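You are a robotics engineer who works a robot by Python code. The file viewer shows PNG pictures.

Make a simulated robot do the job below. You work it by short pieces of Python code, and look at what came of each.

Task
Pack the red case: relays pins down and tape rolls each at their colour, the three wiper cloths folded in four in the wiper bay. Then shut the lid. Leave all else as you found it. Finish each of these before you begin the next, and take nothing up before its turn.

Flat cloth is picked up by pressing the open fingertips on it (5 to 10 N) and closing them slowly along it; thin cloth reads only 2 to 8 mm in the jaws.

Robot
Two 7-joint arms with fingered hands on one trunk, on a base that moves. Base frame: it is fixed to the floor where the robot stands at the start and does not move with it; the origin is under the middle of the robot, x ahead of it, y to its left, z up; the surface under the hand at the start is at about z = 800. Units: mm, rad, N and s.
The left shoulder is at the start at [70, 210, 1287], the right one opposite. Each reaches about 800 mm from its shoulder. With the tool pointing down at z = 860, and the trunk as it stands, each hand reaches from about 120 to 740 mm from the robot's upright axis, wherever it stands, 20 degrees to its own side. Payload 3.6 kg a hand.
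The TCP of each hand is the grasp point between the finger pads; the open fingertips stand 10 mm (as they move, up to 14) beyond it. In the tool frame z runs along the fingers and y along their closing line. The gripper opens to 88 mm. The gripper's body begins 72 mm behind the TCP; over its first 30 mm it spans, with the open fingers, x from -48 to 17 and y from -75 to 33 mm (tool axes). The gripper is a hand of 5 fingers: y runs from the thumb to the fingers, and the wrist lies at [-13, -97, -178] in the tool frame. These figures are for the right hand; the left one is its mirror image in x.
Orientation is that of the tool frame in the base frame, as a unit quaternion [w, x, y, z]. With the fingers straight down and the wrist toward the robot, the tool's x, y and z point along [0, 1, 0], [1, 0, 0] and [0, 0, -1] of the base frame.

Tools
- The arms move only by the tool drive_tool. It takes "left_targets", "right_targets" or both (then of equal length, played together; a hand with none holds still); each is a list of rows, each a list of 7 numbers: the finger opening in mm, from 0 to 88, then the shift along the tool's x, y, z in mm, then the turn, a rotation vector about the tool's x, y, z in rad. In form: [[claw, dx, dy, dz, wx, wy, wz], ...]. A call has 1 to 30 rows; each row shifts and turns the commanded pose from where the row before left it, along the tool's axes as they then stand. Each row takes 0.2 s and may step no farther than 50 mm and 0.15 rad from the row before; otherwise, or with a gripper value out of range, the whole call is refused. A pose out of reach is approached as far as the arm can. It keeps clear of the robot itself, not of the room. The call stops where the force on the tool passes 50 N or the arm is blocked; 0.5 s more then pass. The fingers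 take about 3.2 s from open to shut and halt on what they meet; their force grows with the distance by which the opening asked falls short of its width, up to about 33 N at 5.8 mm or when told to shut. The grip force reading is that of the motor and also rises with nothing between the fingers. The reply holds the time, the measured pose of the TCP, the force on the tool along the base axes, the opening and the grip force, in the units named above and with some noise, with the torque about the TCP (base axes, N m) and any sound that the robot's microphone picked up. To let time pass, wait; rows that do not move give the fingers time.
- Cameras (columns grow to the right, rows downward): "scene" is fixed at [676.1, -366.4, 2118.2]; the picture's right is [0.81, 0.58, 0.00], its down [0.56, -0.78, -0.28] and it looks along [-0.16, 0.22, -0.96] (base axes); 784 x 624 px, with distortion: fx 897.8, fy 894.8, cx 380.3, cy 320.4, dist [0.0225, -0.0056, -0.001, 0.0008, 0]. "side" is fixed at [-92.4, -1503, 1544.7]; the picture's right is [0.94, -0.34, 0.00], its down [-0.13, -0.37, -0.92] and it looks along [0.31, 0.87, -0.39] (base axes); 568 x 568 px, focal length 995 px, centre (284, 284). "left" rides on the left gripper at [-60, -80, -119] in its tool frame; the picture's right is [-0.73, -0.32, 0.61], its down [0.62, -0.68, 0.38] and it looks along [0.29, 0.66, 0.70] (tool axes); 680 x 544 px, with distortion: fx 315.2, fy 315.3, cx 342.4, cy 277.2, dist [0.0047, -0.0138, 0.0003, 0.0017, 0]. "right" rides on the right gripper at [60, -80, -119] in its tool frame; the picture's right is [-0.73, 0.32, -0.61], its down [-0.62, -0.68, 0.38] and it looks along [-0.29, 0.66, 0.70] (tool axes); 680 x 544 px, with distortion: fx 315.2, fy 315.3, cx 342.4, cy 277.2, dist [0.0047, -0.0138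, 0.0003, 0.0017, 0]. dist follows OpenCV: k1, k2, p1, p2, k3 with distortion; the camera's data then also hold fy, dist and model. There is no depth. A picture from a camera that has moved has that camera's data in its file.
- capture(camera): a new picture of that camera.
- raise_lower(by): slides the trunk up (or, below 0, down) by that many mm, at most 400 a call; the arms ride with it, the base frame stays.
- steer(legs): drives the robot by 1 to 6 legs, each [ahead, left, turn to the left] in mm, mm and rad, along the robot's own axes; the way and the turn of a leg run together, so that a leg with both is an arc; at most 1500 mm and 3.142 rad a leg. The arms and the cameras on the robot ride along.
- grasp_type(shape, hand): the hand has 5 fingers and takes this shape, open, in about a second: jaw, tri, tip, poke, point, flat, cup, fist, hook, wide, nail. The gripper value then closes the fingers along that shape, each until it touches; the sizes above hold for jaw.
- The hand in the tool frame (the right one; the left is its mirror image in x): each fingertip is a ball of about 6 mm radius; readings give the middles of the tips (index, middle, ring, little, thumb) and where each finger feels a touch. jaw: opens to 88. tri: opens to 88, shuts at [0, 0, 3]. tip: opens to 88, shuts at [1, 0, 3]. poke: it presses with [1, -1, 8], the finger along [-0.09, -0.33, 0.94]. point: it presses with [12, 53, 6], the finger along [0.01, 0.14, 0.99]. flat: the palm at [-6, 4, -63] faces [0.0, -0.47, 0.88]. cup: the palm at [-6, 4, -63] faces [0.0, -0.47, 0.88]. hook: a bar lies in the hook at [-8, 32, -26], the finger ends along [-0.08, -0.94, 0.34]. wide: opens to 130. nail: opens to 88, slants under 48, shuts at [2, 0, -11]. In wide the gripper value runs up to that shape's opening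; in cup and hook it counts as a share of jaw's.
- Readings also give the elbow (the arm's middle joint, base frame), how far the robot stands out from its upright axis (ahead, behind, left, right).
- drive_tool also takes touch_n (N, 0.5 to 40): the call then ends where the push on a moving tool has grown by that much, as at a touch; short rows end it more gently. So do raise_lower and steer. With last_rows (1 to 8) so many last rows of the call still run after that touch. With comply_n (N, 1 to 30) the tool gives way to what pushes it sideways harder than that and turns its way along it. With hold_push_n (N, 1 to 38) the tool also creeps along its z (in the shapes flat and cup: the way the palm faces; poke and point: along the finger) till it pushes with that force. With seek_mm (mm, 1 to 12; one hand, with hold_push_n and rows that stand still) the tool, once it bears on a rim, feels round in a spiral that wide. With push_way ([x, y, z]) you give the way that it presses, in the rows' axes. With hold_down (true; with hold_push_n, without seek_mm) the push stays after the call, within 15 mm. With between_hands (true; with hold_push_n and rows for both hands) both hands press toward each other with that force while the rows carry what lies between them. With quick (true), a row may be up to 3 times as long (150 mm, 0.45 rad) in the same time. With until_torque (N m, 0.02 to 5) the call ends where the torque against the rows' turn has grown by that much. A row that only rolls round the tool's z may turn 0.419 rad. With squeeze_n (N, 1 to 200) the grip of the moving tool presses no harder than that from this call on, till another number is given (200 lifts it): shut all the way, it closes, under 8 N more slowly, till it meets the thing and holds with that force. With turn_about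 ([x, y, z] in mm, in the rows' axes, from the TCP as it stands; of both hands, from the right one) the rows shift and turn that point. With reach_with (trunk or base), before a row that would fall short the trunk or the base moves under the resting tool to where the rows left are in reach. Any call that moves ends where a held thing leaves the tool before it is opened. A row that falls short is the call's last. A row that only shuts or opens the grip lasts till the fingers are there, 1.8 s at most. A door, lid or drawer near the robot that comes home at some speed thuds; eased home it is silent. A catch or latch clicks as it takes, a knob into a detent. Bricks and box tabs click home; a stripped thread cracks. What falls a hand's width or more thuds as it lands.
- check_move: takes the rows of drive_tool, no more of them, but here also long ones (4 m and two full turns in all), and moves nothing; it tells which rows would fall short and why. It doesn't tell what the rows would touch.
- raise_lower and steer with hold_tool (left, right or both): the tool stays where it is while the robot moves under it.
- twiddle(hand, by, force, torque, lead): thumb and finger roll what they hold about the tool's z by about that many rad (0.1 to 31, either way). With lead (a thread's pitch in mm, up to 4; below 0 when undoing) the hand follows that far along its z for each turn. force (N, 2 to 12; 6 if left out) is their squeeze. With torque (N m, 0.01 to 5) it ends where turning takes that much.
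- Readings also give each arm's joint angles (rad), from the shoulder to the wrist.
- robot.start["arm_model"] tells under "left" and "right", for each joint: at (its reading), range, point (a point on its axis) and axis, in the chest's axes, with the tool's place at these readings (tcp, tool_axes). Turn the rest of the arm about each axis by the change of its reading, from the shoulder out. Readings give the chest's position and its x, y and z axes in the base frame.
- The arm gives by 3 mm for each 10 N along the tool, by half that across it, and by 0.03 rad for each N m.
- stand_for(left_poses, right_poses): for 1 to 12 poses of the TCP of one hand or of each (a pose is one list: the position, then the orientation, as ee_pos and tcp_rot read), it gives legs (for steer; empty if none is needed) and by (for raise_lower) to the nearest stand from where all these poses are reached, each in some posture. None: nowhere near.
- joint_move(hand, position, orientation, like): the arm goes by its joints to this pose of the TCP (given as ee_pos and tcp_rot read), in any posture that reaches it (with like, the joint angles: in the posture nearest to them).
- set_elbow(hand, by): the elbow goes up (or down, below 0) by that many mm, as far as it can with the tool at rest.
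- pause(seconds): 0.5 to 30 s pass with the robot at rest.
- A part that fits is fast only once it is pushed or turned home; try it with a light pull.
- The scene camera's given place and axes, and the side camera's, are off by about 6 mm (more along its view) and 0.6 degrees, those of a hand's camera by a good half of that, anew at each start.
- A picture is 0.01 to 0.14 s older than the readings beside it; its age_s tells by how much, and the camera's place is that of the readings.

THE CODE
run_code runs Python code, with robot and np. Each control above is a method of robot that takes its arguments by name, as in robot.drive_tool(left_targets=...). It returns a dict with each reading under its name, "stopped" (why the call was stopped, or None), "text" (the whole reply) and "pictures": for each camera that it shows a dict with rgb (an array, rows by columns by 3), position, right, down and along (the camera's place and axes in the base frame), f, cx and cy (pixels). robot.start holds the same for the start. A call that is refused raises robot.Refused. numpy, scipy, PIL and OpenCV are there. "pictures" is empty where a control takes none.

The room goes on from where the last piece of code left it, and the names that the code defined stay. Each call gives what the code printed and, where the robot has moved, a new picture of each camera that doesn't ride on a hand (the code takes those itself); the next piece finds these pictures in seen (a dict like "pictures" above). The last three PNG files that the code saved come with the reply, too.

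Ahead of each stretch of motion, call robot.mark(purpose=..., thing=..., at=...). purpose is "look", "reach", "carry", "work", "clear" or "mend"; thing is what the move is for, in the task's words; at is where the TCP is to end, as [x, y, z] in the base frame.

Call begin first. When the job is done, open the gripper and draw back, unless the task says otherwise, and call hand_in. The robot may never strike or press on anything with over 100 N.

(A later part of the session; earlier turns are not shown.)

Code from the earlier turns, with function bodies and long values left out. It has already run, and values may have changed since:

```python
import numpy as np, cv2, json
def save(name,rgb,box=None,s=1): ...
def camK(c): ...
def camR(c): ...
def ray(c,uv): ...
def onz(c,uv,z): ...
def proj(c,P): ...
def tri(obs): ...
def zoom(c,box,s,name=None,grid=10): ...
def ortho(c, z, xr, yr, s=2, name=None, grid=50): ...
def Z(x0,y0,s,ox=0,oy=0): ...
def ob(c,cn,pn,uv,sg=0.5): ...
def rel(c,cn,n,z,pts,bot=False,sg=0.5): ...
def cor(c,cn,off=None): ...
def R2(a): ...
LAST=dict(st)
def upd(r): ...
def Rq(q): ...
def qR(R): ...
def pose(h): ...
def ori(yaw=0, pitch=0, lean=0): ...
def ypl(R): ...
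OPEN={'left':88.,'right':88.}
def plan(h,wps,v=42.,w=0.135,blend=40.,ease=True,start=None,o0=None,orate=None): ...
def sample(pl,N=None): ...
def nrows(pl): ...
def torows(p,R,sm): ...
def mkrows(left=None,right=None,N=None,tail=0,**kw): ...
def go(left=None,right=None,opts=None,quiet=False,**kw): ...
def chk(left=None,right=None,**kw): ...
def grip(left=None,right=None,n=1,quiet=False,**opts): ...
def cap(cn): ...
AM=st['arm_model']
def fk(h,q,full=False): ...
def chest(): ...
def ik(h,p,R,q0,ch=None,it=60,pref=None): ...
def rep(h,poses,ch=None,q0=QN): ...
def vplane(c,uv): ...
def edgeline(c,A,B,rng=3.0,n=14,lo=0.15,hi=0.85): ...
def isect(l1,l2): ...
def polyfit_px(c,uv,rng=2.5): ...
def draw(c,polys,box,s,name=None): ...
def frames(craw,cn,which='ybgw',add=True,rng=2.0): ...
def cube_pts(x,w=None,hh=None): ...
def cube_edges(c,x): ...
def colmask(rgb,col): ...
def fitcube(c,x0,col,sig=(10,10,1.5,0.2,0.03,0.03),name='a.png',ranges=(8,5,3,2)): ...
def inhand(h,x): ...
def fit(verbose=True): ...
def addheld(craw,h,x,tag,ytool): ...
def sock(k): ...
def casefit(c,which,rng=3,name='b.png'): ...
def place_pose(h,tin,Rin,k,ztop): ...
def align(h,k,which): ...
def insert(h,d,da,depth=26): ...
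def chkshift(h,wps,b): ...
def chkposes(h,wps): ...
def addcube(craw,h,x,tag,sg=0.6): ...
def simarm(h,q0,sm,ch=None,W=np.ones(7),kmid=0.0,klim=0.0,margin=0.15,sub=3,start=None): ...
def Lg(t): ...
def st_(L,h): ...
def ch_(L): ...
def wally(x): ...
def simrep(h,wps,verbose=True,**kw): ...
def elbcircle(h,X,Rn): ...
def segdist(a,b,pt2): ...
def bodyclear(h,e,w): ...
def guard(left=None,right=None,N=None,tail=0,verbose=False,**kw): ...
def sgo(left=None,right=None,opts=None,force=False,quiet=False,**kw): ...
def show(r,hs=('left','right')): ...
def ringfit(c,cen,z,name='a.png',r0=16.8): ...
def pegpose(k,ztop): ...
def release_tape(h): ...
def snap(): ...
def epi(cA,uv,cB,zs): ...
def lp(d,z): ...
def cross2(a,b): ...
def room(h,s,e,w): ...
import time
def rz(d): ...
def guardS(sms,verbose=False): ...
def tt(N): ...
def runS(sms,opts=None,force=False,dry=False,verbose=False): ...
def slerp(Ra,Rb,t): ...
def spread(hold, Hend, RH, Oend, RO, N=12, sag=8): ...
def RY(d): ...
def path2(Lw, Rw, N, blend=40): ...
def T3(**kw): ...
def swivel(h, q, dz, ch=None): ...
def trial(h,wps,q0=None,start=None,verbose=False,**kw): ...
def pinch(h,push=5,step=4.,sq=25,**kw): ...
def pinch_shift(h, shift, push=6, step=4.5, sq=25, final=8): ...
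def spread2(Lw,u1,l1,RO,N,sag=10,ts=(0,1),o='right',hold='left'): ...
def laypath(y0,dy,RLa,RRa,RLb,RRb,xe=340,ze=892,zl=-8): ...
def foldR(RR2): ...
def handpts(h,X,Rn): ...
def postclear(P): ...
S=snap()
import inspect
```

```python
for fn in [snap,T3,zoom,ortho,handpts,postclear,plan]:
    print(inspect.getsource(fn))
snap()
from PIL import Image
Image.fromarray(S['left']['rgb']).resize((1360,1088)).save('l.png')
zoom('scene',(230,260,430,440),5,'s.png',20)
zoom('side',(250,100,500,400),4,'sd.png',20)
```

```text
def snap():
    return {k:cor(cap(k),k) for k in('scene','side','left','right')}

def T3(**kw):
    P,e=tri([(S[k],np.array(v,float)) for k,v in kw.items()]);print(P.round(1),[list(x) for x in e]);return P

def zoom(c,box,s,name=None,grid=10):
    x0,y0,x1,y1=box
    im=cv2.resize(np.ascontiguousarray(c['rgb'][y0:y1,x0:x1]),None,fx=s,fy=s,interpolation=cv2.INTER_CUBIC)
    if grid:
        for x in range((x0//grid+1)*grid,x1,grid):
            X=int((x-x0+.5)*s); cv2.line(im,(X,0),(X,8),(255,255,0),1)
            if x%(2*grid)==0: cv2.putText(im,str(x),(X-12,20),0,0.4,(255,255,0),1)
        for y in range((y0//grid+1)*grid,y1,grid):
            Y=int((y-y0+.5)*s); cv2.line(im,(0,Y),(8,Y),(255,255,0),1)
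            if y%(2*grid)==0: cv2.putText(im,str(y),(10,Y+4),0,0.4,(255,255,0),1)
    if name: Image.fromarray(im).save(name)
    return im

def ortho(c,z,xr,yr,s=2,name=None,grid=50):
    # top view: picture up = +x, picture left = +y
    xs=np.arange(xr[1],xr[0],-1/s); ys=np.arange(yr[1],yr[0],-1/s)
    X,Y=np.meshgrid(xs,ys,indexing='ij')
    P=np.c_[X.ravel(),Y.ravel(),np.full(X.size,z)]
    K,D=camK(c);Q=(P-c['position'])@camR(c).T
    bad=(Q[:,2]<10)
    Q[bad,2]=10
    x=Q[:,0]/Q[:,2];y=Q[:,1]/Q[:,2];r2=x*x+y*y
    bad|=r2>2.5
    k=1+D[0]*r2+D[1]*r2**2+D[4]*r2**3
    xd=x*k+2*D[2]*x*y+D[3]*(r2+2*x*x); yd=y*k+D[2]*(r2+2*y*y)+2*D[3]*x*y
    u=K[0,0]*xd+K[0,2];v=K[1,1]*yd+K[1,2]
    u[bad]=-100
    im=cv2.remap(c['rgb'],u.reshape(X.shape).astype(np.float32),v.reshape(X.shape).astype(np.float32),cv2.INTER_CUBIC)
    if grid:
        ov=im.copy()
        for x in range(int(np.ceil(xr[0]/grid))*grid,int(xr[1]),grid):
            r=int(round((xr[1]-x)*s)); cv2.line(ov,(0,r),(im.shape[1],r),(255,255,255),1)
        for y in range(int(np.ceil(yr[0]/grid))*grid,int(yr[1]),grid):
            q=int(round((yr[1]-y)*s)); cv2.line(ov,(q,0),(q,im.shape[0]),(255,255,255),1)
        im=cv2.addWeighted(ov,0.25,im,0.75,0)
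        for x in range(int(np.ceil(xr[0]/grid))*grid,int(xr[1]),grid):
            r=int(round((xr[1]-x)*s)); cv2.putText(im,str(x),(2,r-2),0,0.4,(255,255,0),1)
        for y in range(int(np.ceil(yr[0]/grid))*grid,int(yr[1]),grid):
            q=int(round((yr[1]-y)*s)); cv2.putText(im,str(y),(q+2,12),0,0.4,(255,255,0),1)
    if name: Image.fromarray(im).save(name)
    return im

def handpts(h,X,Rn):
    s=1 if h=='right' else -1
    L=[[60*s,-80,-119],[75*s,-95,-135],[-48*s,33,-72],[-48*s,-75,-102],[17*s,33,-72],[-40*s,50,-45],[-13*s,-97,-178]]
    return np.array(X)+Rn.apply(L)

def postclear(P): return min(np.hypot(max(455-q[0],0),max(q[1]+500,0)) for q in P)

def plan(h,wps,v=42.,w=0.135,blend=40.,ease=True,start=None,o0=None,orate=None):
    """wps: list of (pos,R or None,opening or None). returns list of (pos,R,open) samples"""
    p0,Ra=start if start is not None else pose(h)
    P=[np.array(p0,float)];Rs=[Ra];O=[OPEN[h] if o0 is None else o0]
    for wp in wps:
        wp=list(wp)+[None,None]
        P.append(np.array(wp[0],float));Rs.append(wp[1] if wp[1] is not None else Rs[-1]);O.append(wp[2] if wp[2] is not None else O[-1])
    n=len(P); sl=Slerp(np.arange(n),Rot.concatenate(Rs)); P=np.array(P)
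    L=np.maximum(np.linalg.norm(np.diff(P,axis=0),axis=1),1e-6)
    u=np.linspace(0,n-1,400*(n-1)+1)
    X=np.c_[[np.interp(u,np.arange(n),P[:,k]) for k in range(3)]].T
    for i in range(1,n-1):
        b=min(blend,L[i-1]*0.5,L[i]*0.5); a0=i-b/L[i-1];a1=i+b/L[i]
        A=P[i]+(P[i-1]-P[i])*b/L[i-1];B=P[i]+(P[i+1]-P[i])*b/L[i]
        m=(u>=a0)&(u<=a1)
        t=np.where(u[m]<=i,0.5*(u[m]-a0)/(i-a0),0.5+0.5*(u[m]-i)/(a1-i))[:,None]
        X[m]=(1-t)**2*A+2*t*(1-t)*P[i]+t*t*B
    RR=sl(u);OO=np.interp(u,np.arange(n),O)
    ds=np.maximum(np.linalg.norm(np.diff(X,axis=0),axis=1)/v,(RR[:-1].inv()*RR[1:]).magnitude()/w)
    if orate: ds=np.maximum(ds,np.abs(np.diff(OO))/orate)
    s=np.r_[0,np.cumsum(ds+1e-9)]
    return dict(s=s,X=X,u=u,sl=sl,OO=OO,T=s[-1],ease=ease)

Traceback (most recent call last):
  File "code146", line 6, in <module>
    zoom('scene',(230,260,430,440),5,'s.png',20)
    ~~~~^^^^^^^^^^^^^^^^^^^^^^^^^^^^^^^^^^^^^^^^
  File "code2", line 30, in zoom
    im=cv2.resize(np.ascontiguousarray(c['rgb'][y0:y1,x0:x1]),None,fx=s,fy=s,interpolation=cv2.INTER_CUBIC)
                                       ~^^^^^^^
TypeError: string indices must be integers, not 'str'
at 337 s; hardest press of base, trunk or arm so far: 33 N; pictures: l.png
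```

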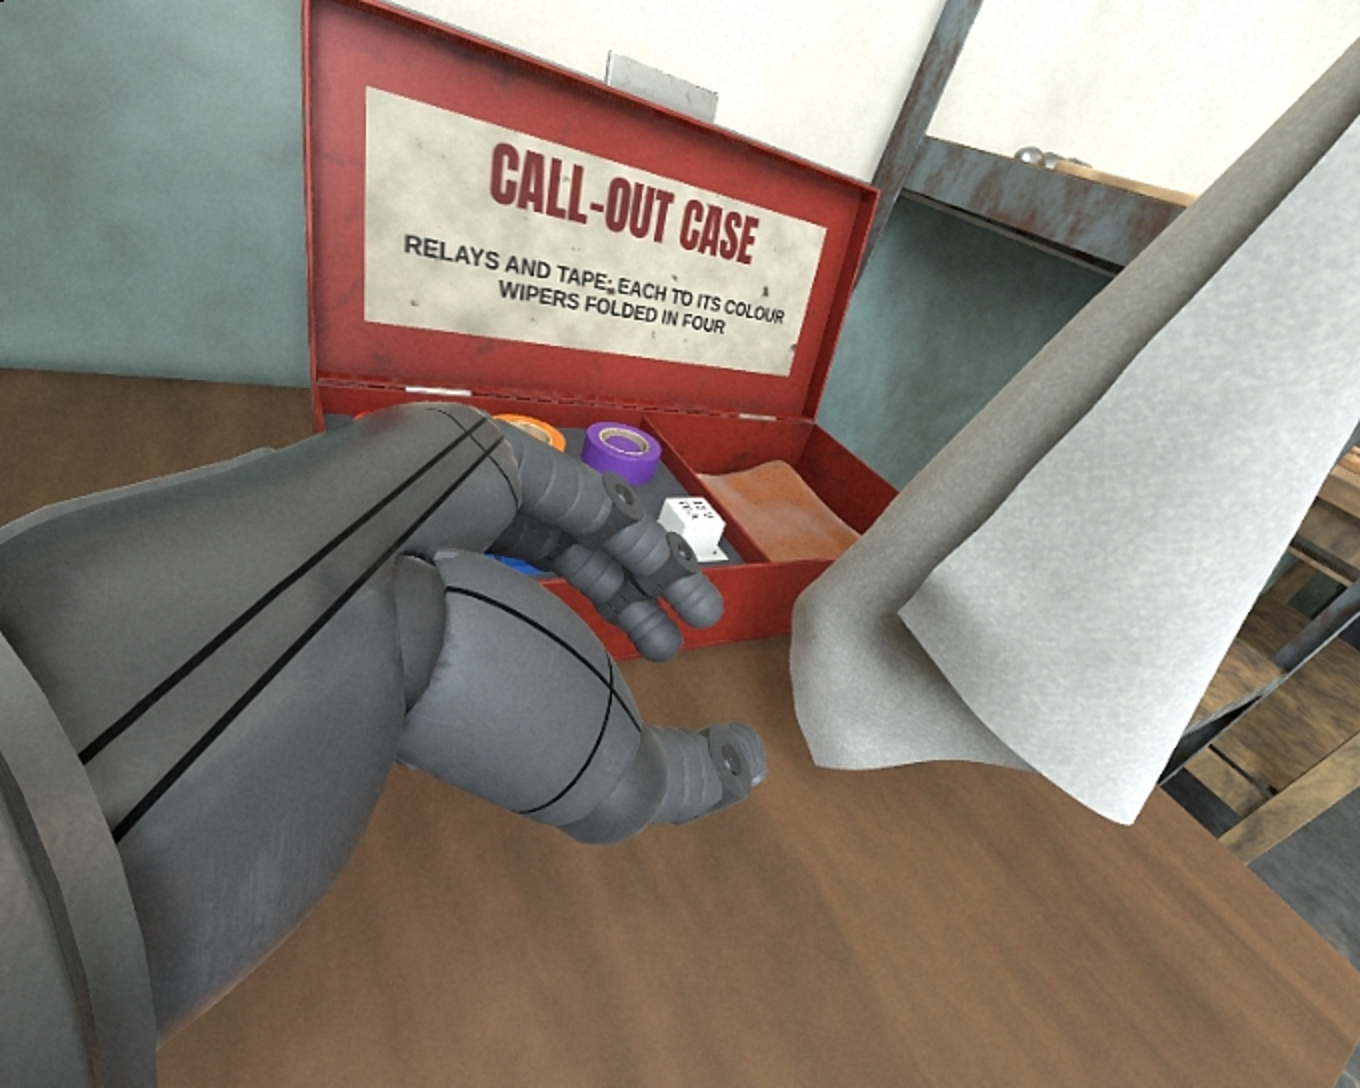

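```python
S=snap()
zoom(S['scene'],(230,260,430,440),5,'s.png',10)
Image.fromarray(S['side']['rgb']).resize((1136,1136)).save('sd.png')
Image.fromarray(S['right']['rgb']).resize((1360,1088)).save('r.png')
T3(scene=(324.5,366),left=(449,306))
print(pose('left')[0],ypl(pose('left')[1]),pose('right')[0],ypl(pose('right')[1]))
print(LAST['left_joint angles'],LAST['right_joint angles'],AM['left']['range'],AM['right']['range'])
```

```text
[ 459.  -187.2  933.5] [[np.float64(1.4), np.float64(0.1)], [np.float64(2.6), np.float64(1.3)]]
[440.  -90.  944.8] [-5.02  4.77 60.01] [ 451.6 -247.9 1157.5] [ 1.3574e+02 -9.0000e-02  7.3900e+01]
[0.325, 1.208, -1.103, 2.004, 0.445, 0.117, 1.574] [1.71, 1.045, -1.972, 2.304, -0.009, 0.201, -0.009] [[-1.15192, 2.96706], [-0.40143, 2.56563], [-2.56563, 2.56563], [0.03491, 2.51327], [-2.86234, 2.86234], [-1.41372, 1.41372], [-3.00197, 3.00197]] [[-1.15192, 2.96706], [-0.40143, 2.56563], [-2.56563, 2.56563], [0.03491, 2.51327], [-2.86234, 2.86234], [-1.41372, 1.41372], [-3.00197, 3.00197]]
at 337 s; hardest press of base, trunk or arm so far: 33 N; pictures: s.png, sd.png, r.png
```

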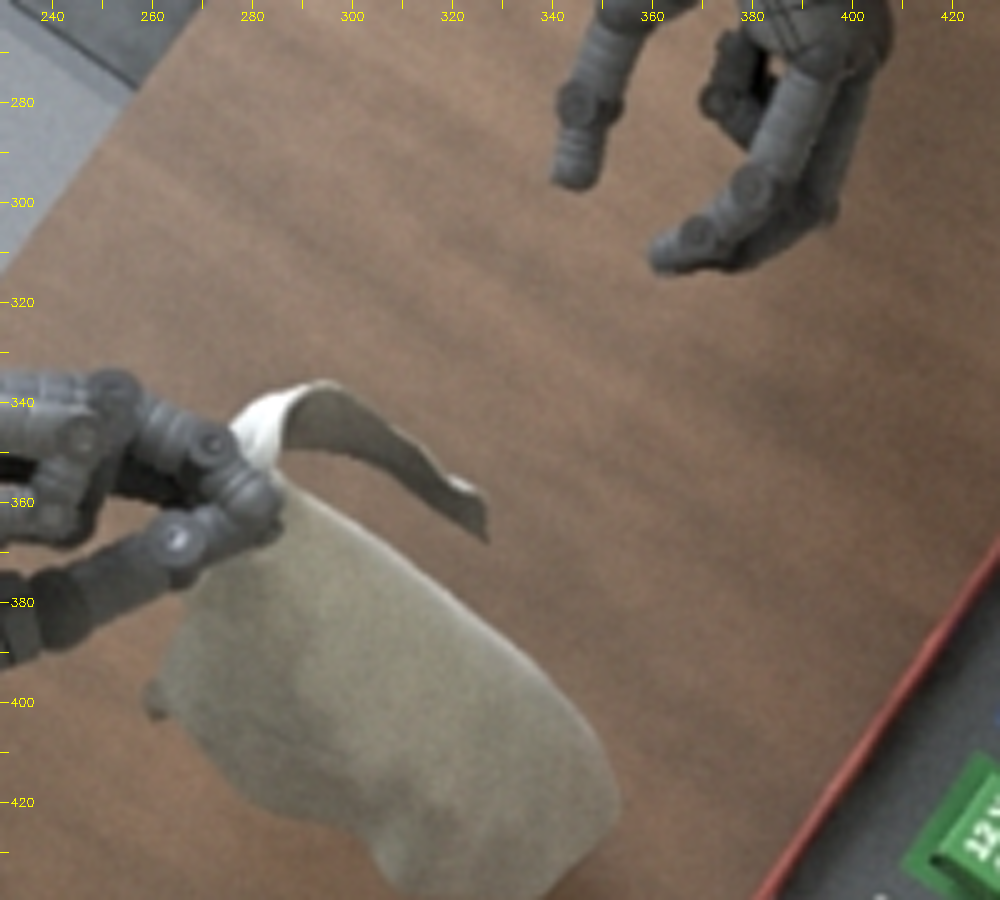

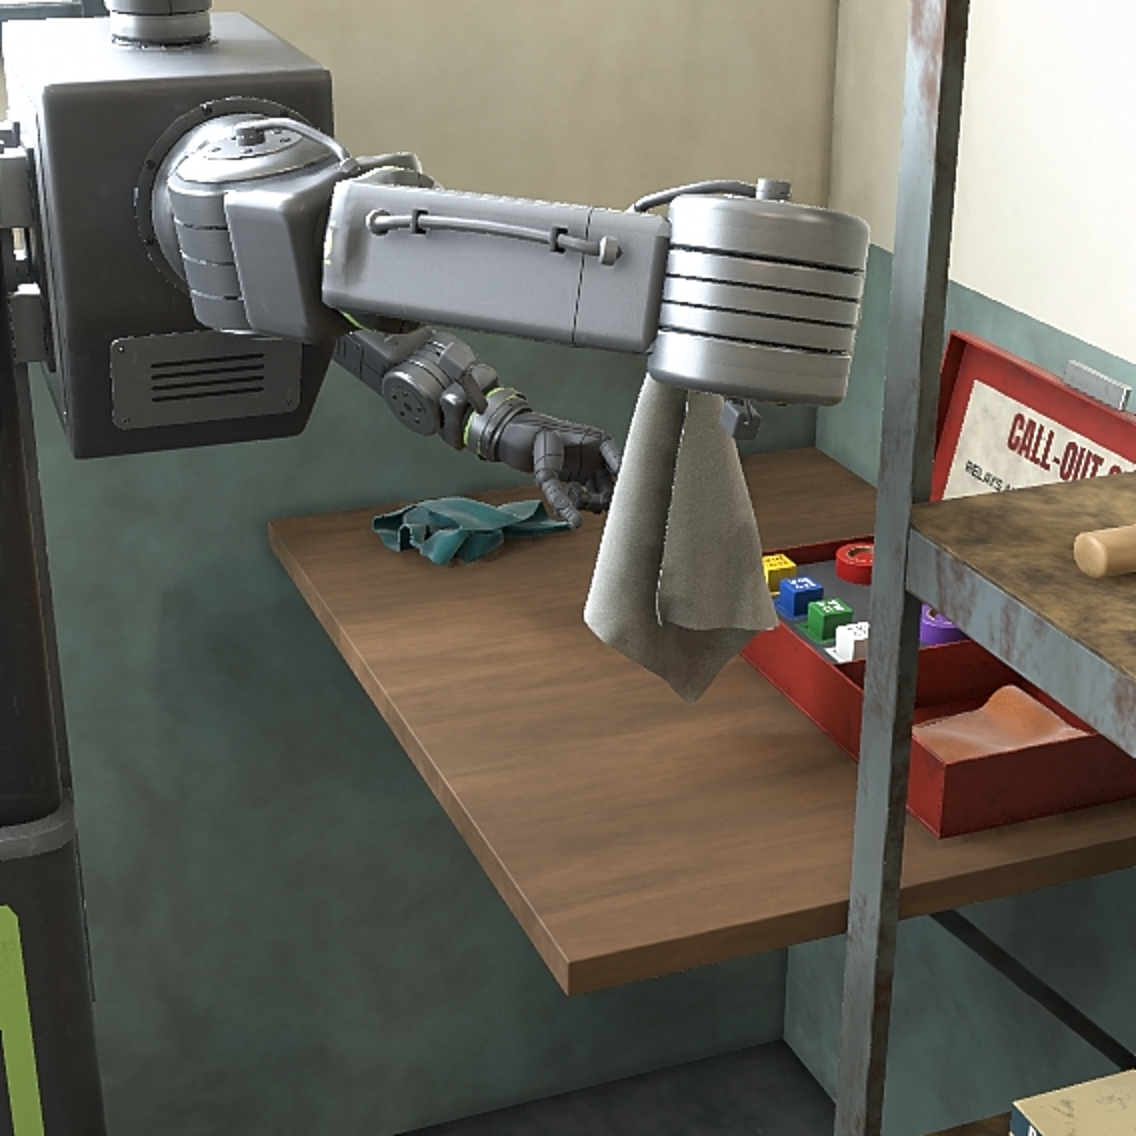

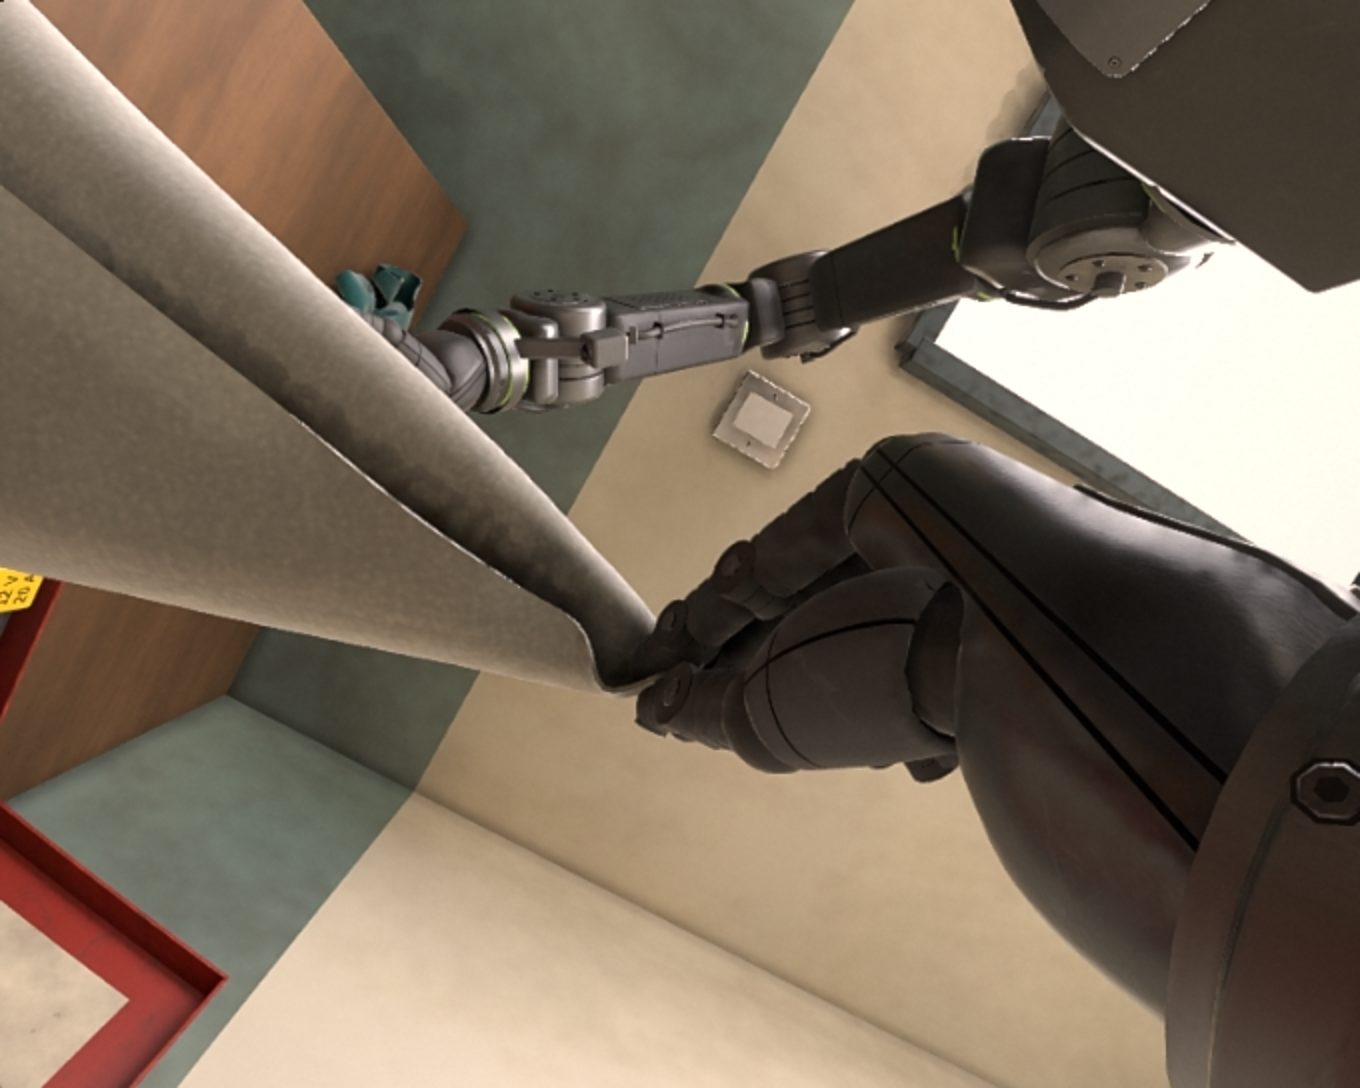

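```python
a=zoom(S['left'],(400,200,640,440),4,None,10)
b=zoom(S['scene'],(260,310,356,406),10,None,5)
Image.fromarray(np.hstack([a,b])).save('a.png')
```

```text
at 337 s; hardest press of base, trunk or arm so far: 33 N; pictures: a.png
```

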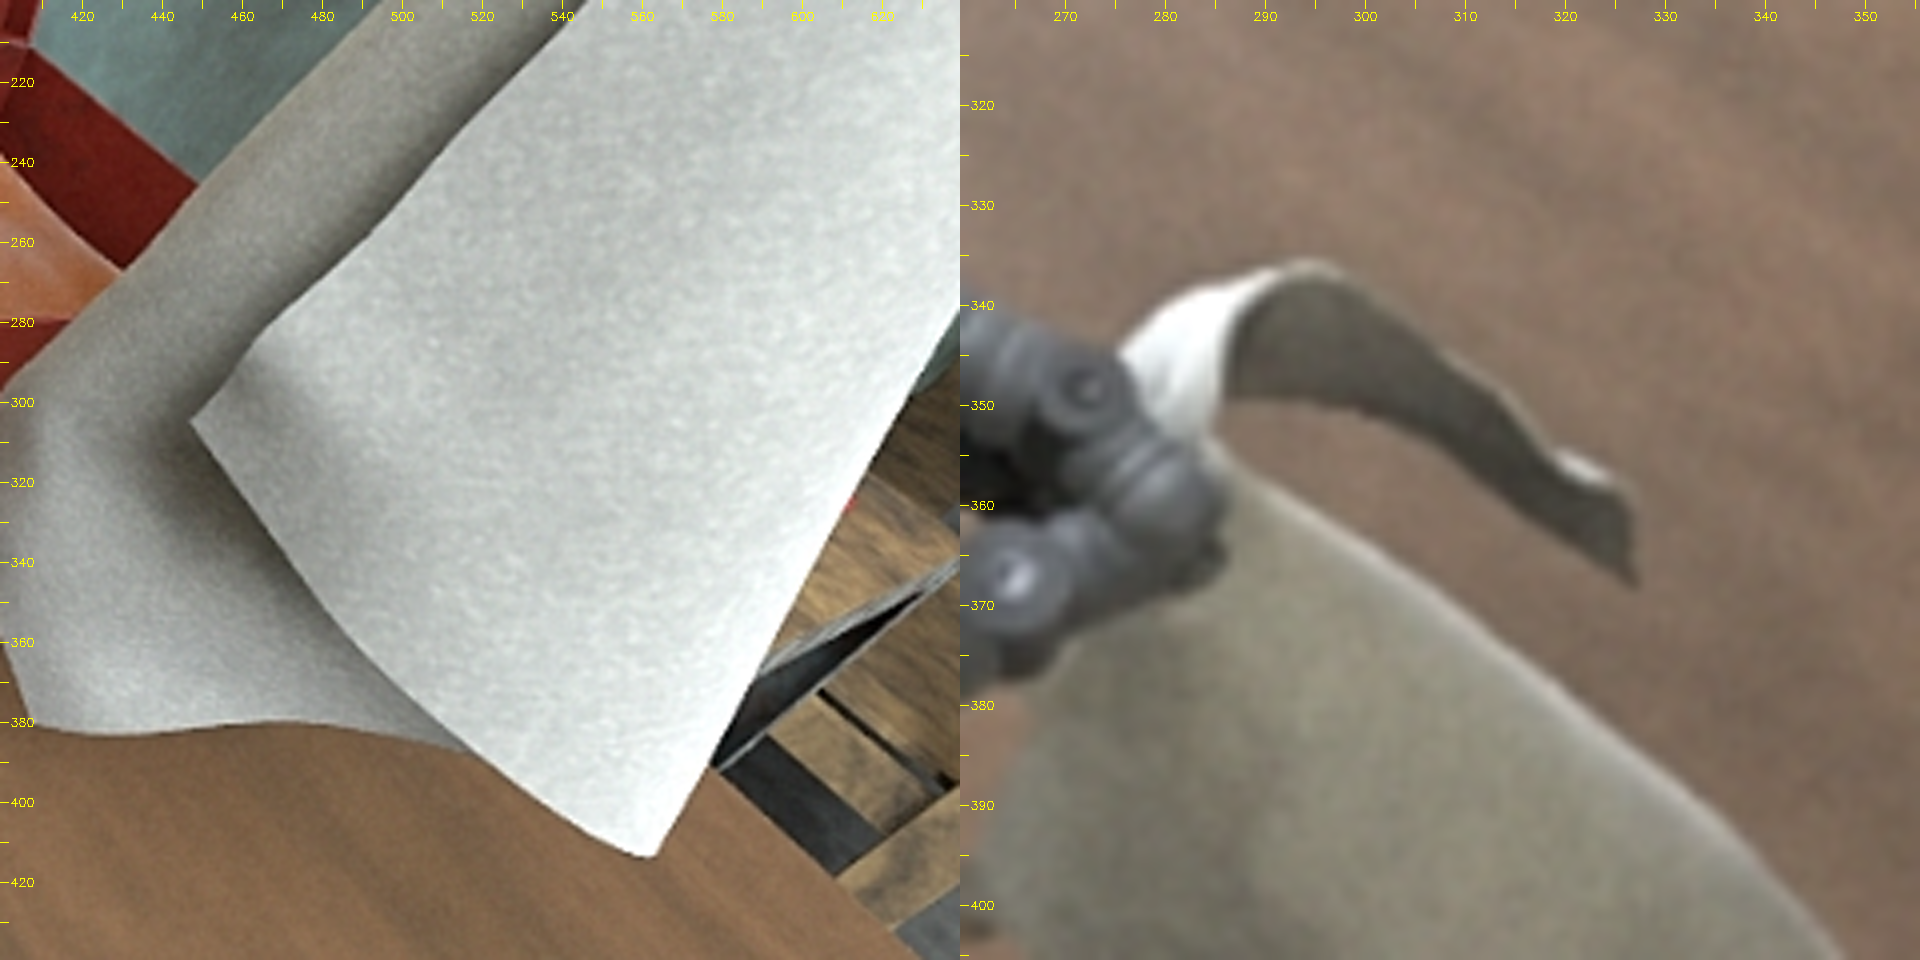

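```python
def curve3(cA,ptsA,cB,polyB):
    polyB=np.array(polyB,float);t=np.linspace(0,len(polyB)-1,200);PB=np.c_[np.interp(t,np.arange(len(polyB)),polyB[:,0]),np.interp(t,np.arange(len(polyB)),polyB[:,1])]
    dB=ray(S[cB],PB);oB=np.array(S[cB]['position'],float);oA=np.array(S[cA]['position'],float);out=[]
    for p in ptsA:
        dA=ray(S[cA],np.array(p,float))[0];n=np.cross(dA,dB);n/=np.linalg.norm(n,axis=1,keepdims=True)
        e=np.abs(n@(oB-oA));i=e.argmin()
        s=np.linalg.lstsq(np.c_[dA,-dB[i]],oB-oA,rcond=None)[0]
        P=oA+dA*s[0];out.append(P);print(p,PB[i].round(1),P.round(1),e[i].round(1))
    return np.array(out)
A=T3(scene=(326.5,367.5),left=(447,305))
up=curve3('left',[(456,293),(466,281),(492,258),(515,230),(540,203),(600,140),(660,70)],'scene',[(326.5,367.5),(326,359),(318,355),(305,345),(294,337),(287,342),(285,353)])
lo=curve3('left',[(460,323),(475,343),(490,362),(520,388),(545,406),(562,414)],'scene',[(326.5,367.5),(310,356),(300,351),(286,349),(276,350)])
```

```text
[ 461.7 -187.5  932.4] [[np.float64(0.8), np.float64(0.1)], [np.float64(1.6), np.float64(0.8)]]
(456, 293) [326.5 367.5] [ 463.2 -189.3  942.5] 0.8
(466, 281) [326.1 361.1] [ 459.4 -184.9  956.2] 0.0
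(492, 258) [321.2 356.6] [ 454.6 -187.1  977.4] 0.1
(515, 230) [318.6 355.3] [ 454.5 -190.7  996.8] 0.1
(540, 203) [315.4 353. ] [ 452.9 -193.5 1014.7] 0.0
(600, 140) [307.9 347.3] [ 448.5 -198.5 1050.5] 0.2
(660, 70) [302.2 342.9] [ 446.5 -203.4 1082.7] 0.2
(460, 323) [319.2 362.4] [ 448.  -187.7  929.4] 0.2
(475, 343) [310.2 356.2] [ 432.3 -187.5  927.3] 0.1
(490, 362) [301.9 352. ] [ 418.8 -189.   924.8] 0.1
(520, 388) [287.5 349.2] [ 399.6 -197.2  922.3] 0.0
(545, 406) [276. 350.] [ 386.4 -207.1  919.8] 0.4
(562, 414) [276. 350.] [ 378.6 -209.1  923. ] 8.9
at 337 s; hardest press of base, trunk or arm so far: 33 N; pictures: none, as the robot has not moved
```

```python
fo=curve3('left',[(398,300),(450,246),(550,143),(620,75)],'scene',[(286,356),(310,371),(335,390),(348,407),(353,420),(345,432)])
G=np.array([448,-187,947.])
for yaw,pit,ln in [(-45,0,60),(-55,0,60),(-65,0,60),(-75,0,60),(-55,0,70),(-65,0,70),(-65,0,50),(-75,0,50),(-85,0,45),(-65,15,60),(-75,15,60)]:
    R=ori(yaw,pit,ln)
    print(yaw,pit,ln,end=' ')
    guard(left=[((500,-130,965),slerp(pose('left')[1],R,.7),30),((500,-183,965),R,30),(G,R,30)])
```

```text
(398, 300) [353.  419.9] [ 527.3 -217.6  876.5] 2.0
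(450, 246) [340.  396.6] [ 502.9 -212.9  954.8] 0.1
(550, 143) [320.2 378.7] [ 482.8 -220.5 1041.6] 0.1
(620, 75) [308.3 369.9] [ 472.4 -225.5 1081.7] 0.3
-45 0 60 left: 8 rows, joint margin 0.51 (j3, row 8), room 37, worst swing 37, body 125, err 0, end q [ 1.31  0.75 -2.06  1.59 -0.05  0.61  2.25] elbow [ 344.  168. 1207.] OK
-55 0 60 left: 10 rows, joint margin 0.50 (j6, row 8), room 36, worst swing 36, body 117, err 0, end q [ 1.32  0.66 -2.07  1.45 -0.12  0.81  2.28] elbow [ 360.  146. 1207.] OK
-65 0 60 left: 11 rows, joint margin 0.28 (j6, row 9), room 36, worst swing 36, body 108, err 0, end q [ 1.32  0.56 -2.06  1.31 -0.18  1.01  2.27] elbow [ 375.  119. 1203.] OK
-75 0 60 left: 12 rows, joint margin 0.06 (j6, row 10), room 36, worst swing 36, body 97, err 0, end q [ 1.32  0.45 -2.06  1.16 -0.23  1.2   2.25] elbow [ 388.   88. 1198.] OK
-55 0 70 left: 10 rows, joint margin 0.32 (j6, row 8), room 37, worst swing 37, body 111, err 0, end q [ 1.21  0.62 -1.99  1.31 -0.06  0.99  2.3 ] elbow [ 357.  135. 1180.] OK
-65 0 70 left: 11 rows, joint margin 0.09 (j6, row 9), room 36, worst swing 36, body 100, err 0, end q [ 1.23  0.51 -2.01  1.15 -0.12  1.19  2.31] elbow [ 374.  104. 1177.] OK
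-65 0 50 left: 11 rows, joint margin 0.43 (j3, row 11), room 36, worst swing 36, body 114, err 0, end q [ 1.43  0.59 -2.14  1.46 -0.24  0.82  2.25] elbow [ 377.  129. 1230.] OK
-75 0 50 left: 12 rows, joint margin 0.26 (j6, row 10), room 36, worst swing 36, body 105, err 0, end q [ 1.41  0.5  -2.11  1.33 -0.29  1.01  2.22] elbow [ 388.  104. 1224.] OK
-85 0 45 left: 14 rows, joint margin 0.18 (j6, row 12), room 35, worst swing 35, body 100, err 0, end q [ 1.44  0.44 -2.12  1.28 -0.38  1.09  2.16] elbow [ 397.   85. 1230.] OK
-65 15 60 left: 11 rows, joint margin 0.20 (j6, row 9), room 37, worst swing 37, body 107, err 0, end q [ 1.15  0.6  -1.86  1.25 -0.17  1.1   2.05] elbow [ 355.  129. 1166.] OK
-75 15 60 left: 12 rows, joint margin 0.00 (j6, row 10), room 36, worst swing 36, body 95, err 43, end q [ 1.35  0.39 -2.28  1.08  0.16  1.3   1.83] elbow [ 394.   74. 1201.] NOT OK
at 337 s; hardest press of base, trunk or arm so far: 33 N; pictures: none, as the robot has not moved
```

```python
R=ori(-60,0,62)
G=np.array([449,-187,945.])-3*R.apply([0,0,1])
robot.mark(purpose='reach',thing='white wiper cloth, second corner',at=G.round(0).tolist())
sgo(left=[((484,-140,958),slerp(pose('left')[1],R,.7),28),((480,-184,956),R,28),(G,R,28)],blend=18,v=35)
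time.sleep(1.0)
S=snap()
a=zoom(S['left'],(260,220,500,460),4,None,10)
b=zoom(S['scene'],(260,290,380,410),8,None,5)
Image.fromarray(np.hstack([a,b])).save('a.png')
```

```text
left: 10 rows, joint margin 0.39 (j6, row 8), room 36, worst swing 36, body 114, err 0, end q [ 1.3   0.59 -2.06  1.33 -0.13  0.96  2.28] elbow [ 369.  129. 1200.] OK
left t 339.4 [ 451.2 -186.   946.1] [-5.968e+01  1.000e-02  6.211e+01] F [-1.7, 0.8, -0.5] open 26.3 grip 0.0 touch None
   elbows [367.0, 132.0, 1201.0] [288.0, -695.0, 1297.0]
at 341 s; hardest press of base, trunk or arm so far: 33 N; pictures: scene, side, a.png
```

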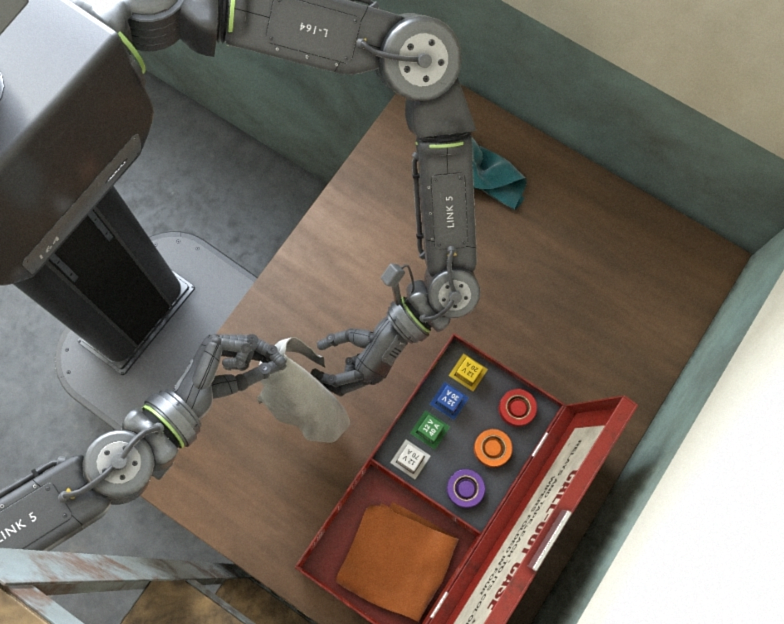

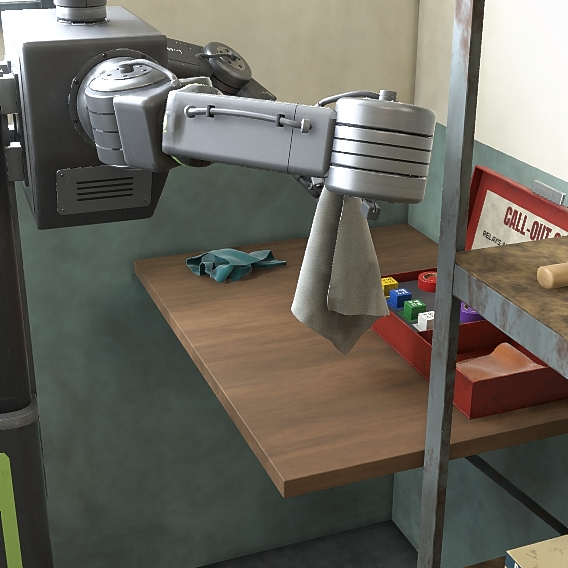

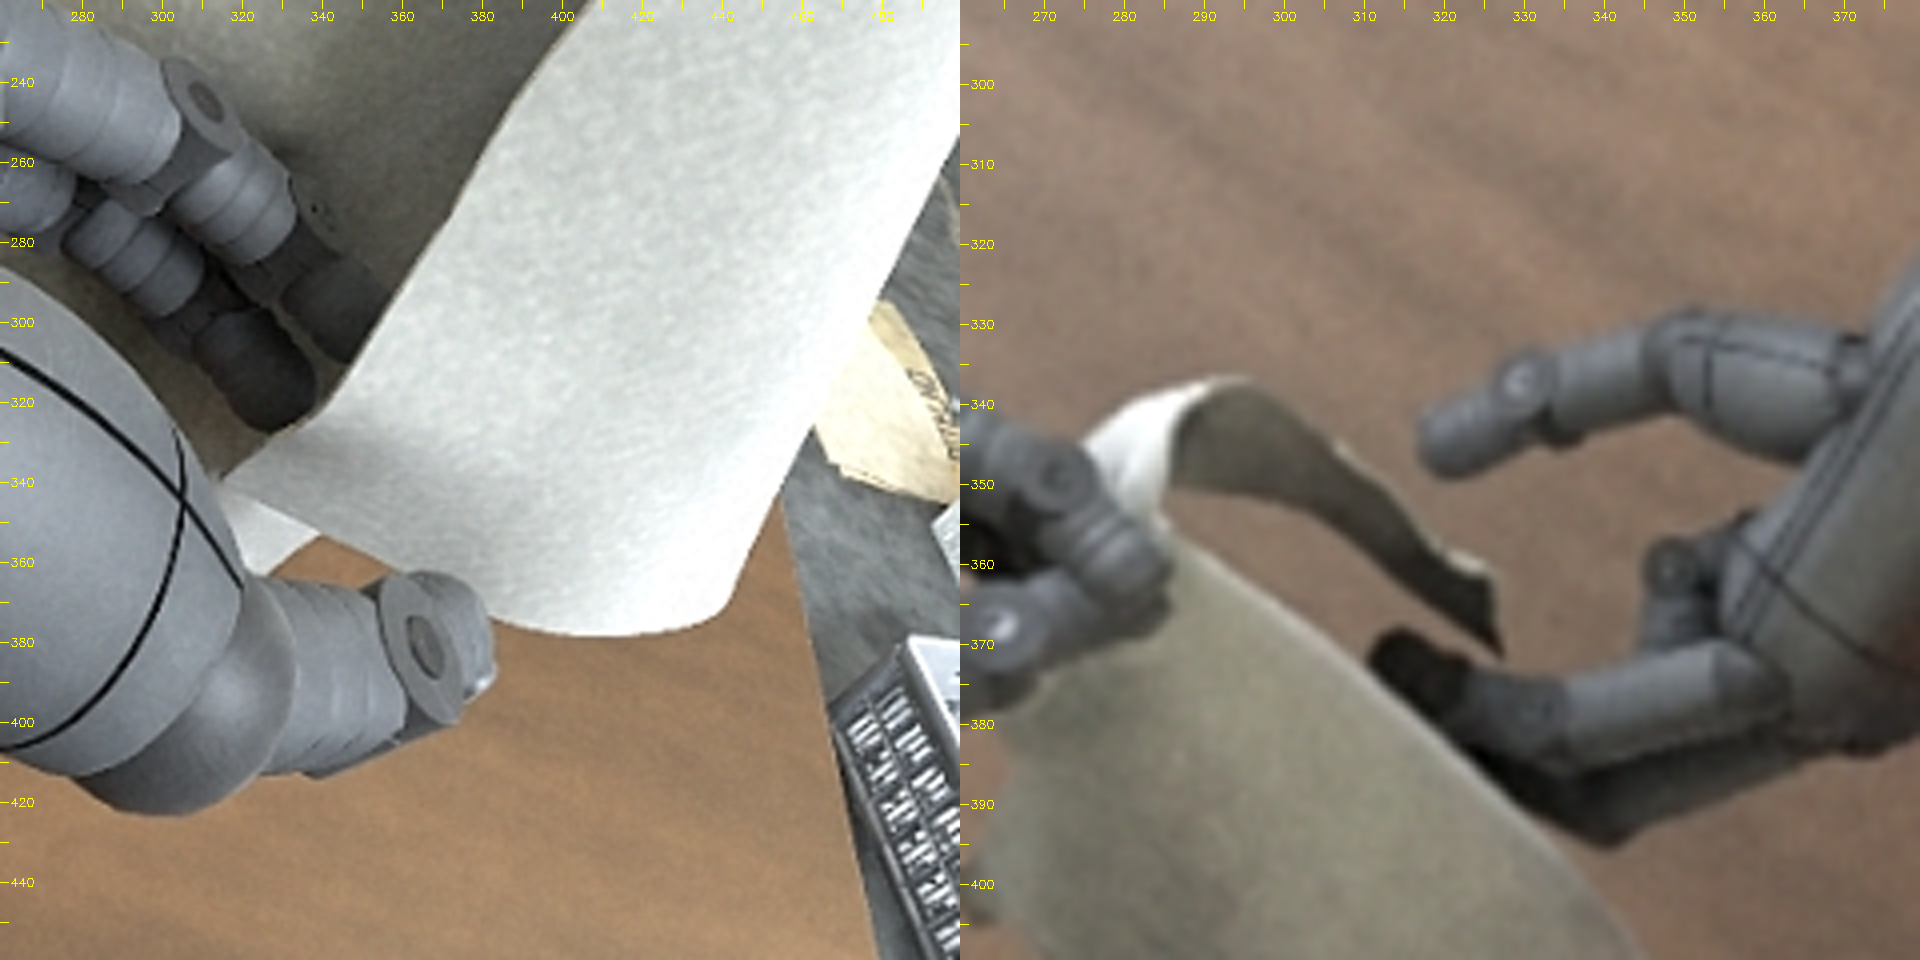

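```python
A=T3(scene=(327,371),left=(315,339))
p,R=pose('left');print('corner in tool',R.inv().apply(A-p).round(1))
up=curve3('left',[(340,323),(355,298),(372,272)],'scene',[(327,371),(325,362),(318,356),(305,345),(294,337)])
print(R.inv().apply(up-p).round(1))
print(LAST.get('left_tips'),[k for k in LAST if 'left' in k])
```

```text
[ 463.2 -191.2  929.2] [[np.float64(-0.2), np.float64(-0.2)], [np.float64(-0.8), np.float64(-0.2)]]
corner in tool [18.5 10.6  1.1]
(340, 323) [324.1 361.2] [ 456.5 -185.9  951. ] 0.1
(355, 298) [322.  359.4] [ 455.6 -187.9  966. ] 0.1
(372, 272) [319.8 357.5] [ 454.2 -189.7  980.4] 0.1
[[ -2.2   2.6  -6.4]
 [-16.3   3.8 -11.8]
 [-30.    4.7 -16.7]]
None ['left_ee_pos', 'left_tcp_rot', 'left_force', 'left_moment', 'left_opening', 'left_gripper_force', 'left_shape', 'left_fingertips', 'left_joint angles', 'left_elbow', 'trunk travel left (down, up)', 'left_mean force', "left joints allow a turn about the tool's z of", 'left_touch', 'the left forearm leant on something, up to 123 N', 'stopped in row 9 (left hand)', 'the left forearm leant on something, up to 9 N', 'stopped in row 8 (left hand)', 'stopped in row 7 (left hand)', 'stopped in row 5 (left hand)', 'stopped in row 1 (left hand)']
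at 341 s; hardest press of base, trunk or arm so far: 33 N; pictures: none, as the robot has not moved
```

```python
robot.mark(purpose='reach',thing='white wiper cloth, second corner',at=(p+R.apply([2,0,4])).round(0).tolist())
rows=[[24,1,0,2,0,0,0],[19,1,0,2,0,0,0]]+[[o,0,0,0,0,0,0] for o in (14,9,4,0,0,0)]
r=upd(robot.drive_tool(left_targets=rows,squeeze_n=10));OPEN['left']=0;show(r,['left'])
print(LAST['left_fingertips'])
S=snap()
a=zoom(S['left'],(260,220,500,460),4,None,10)
b=zoom(S['scene'],(260,290,380,410),8,None,5)
Image.fromarray(np.hstack([a,b])).save('a.png')
```

```text
left t 344.9 [ 448.8 -187.   943. ] [-59.72   0.16  62.15] F [-1.3, 1.4, 0.0] open 4.5 grip 10.2 touch None
[[-7.6, 7.0, 1.9], [7.0, 5.7, 2.1], [21.2, -4.9, -54.5], [31.0, -5.4, -58.1], [0.6, -3.6, 0.9]]
at 345 s; hardest press of base, trunk or arm so far: 33 N; pictures: scene, side, a.png
```

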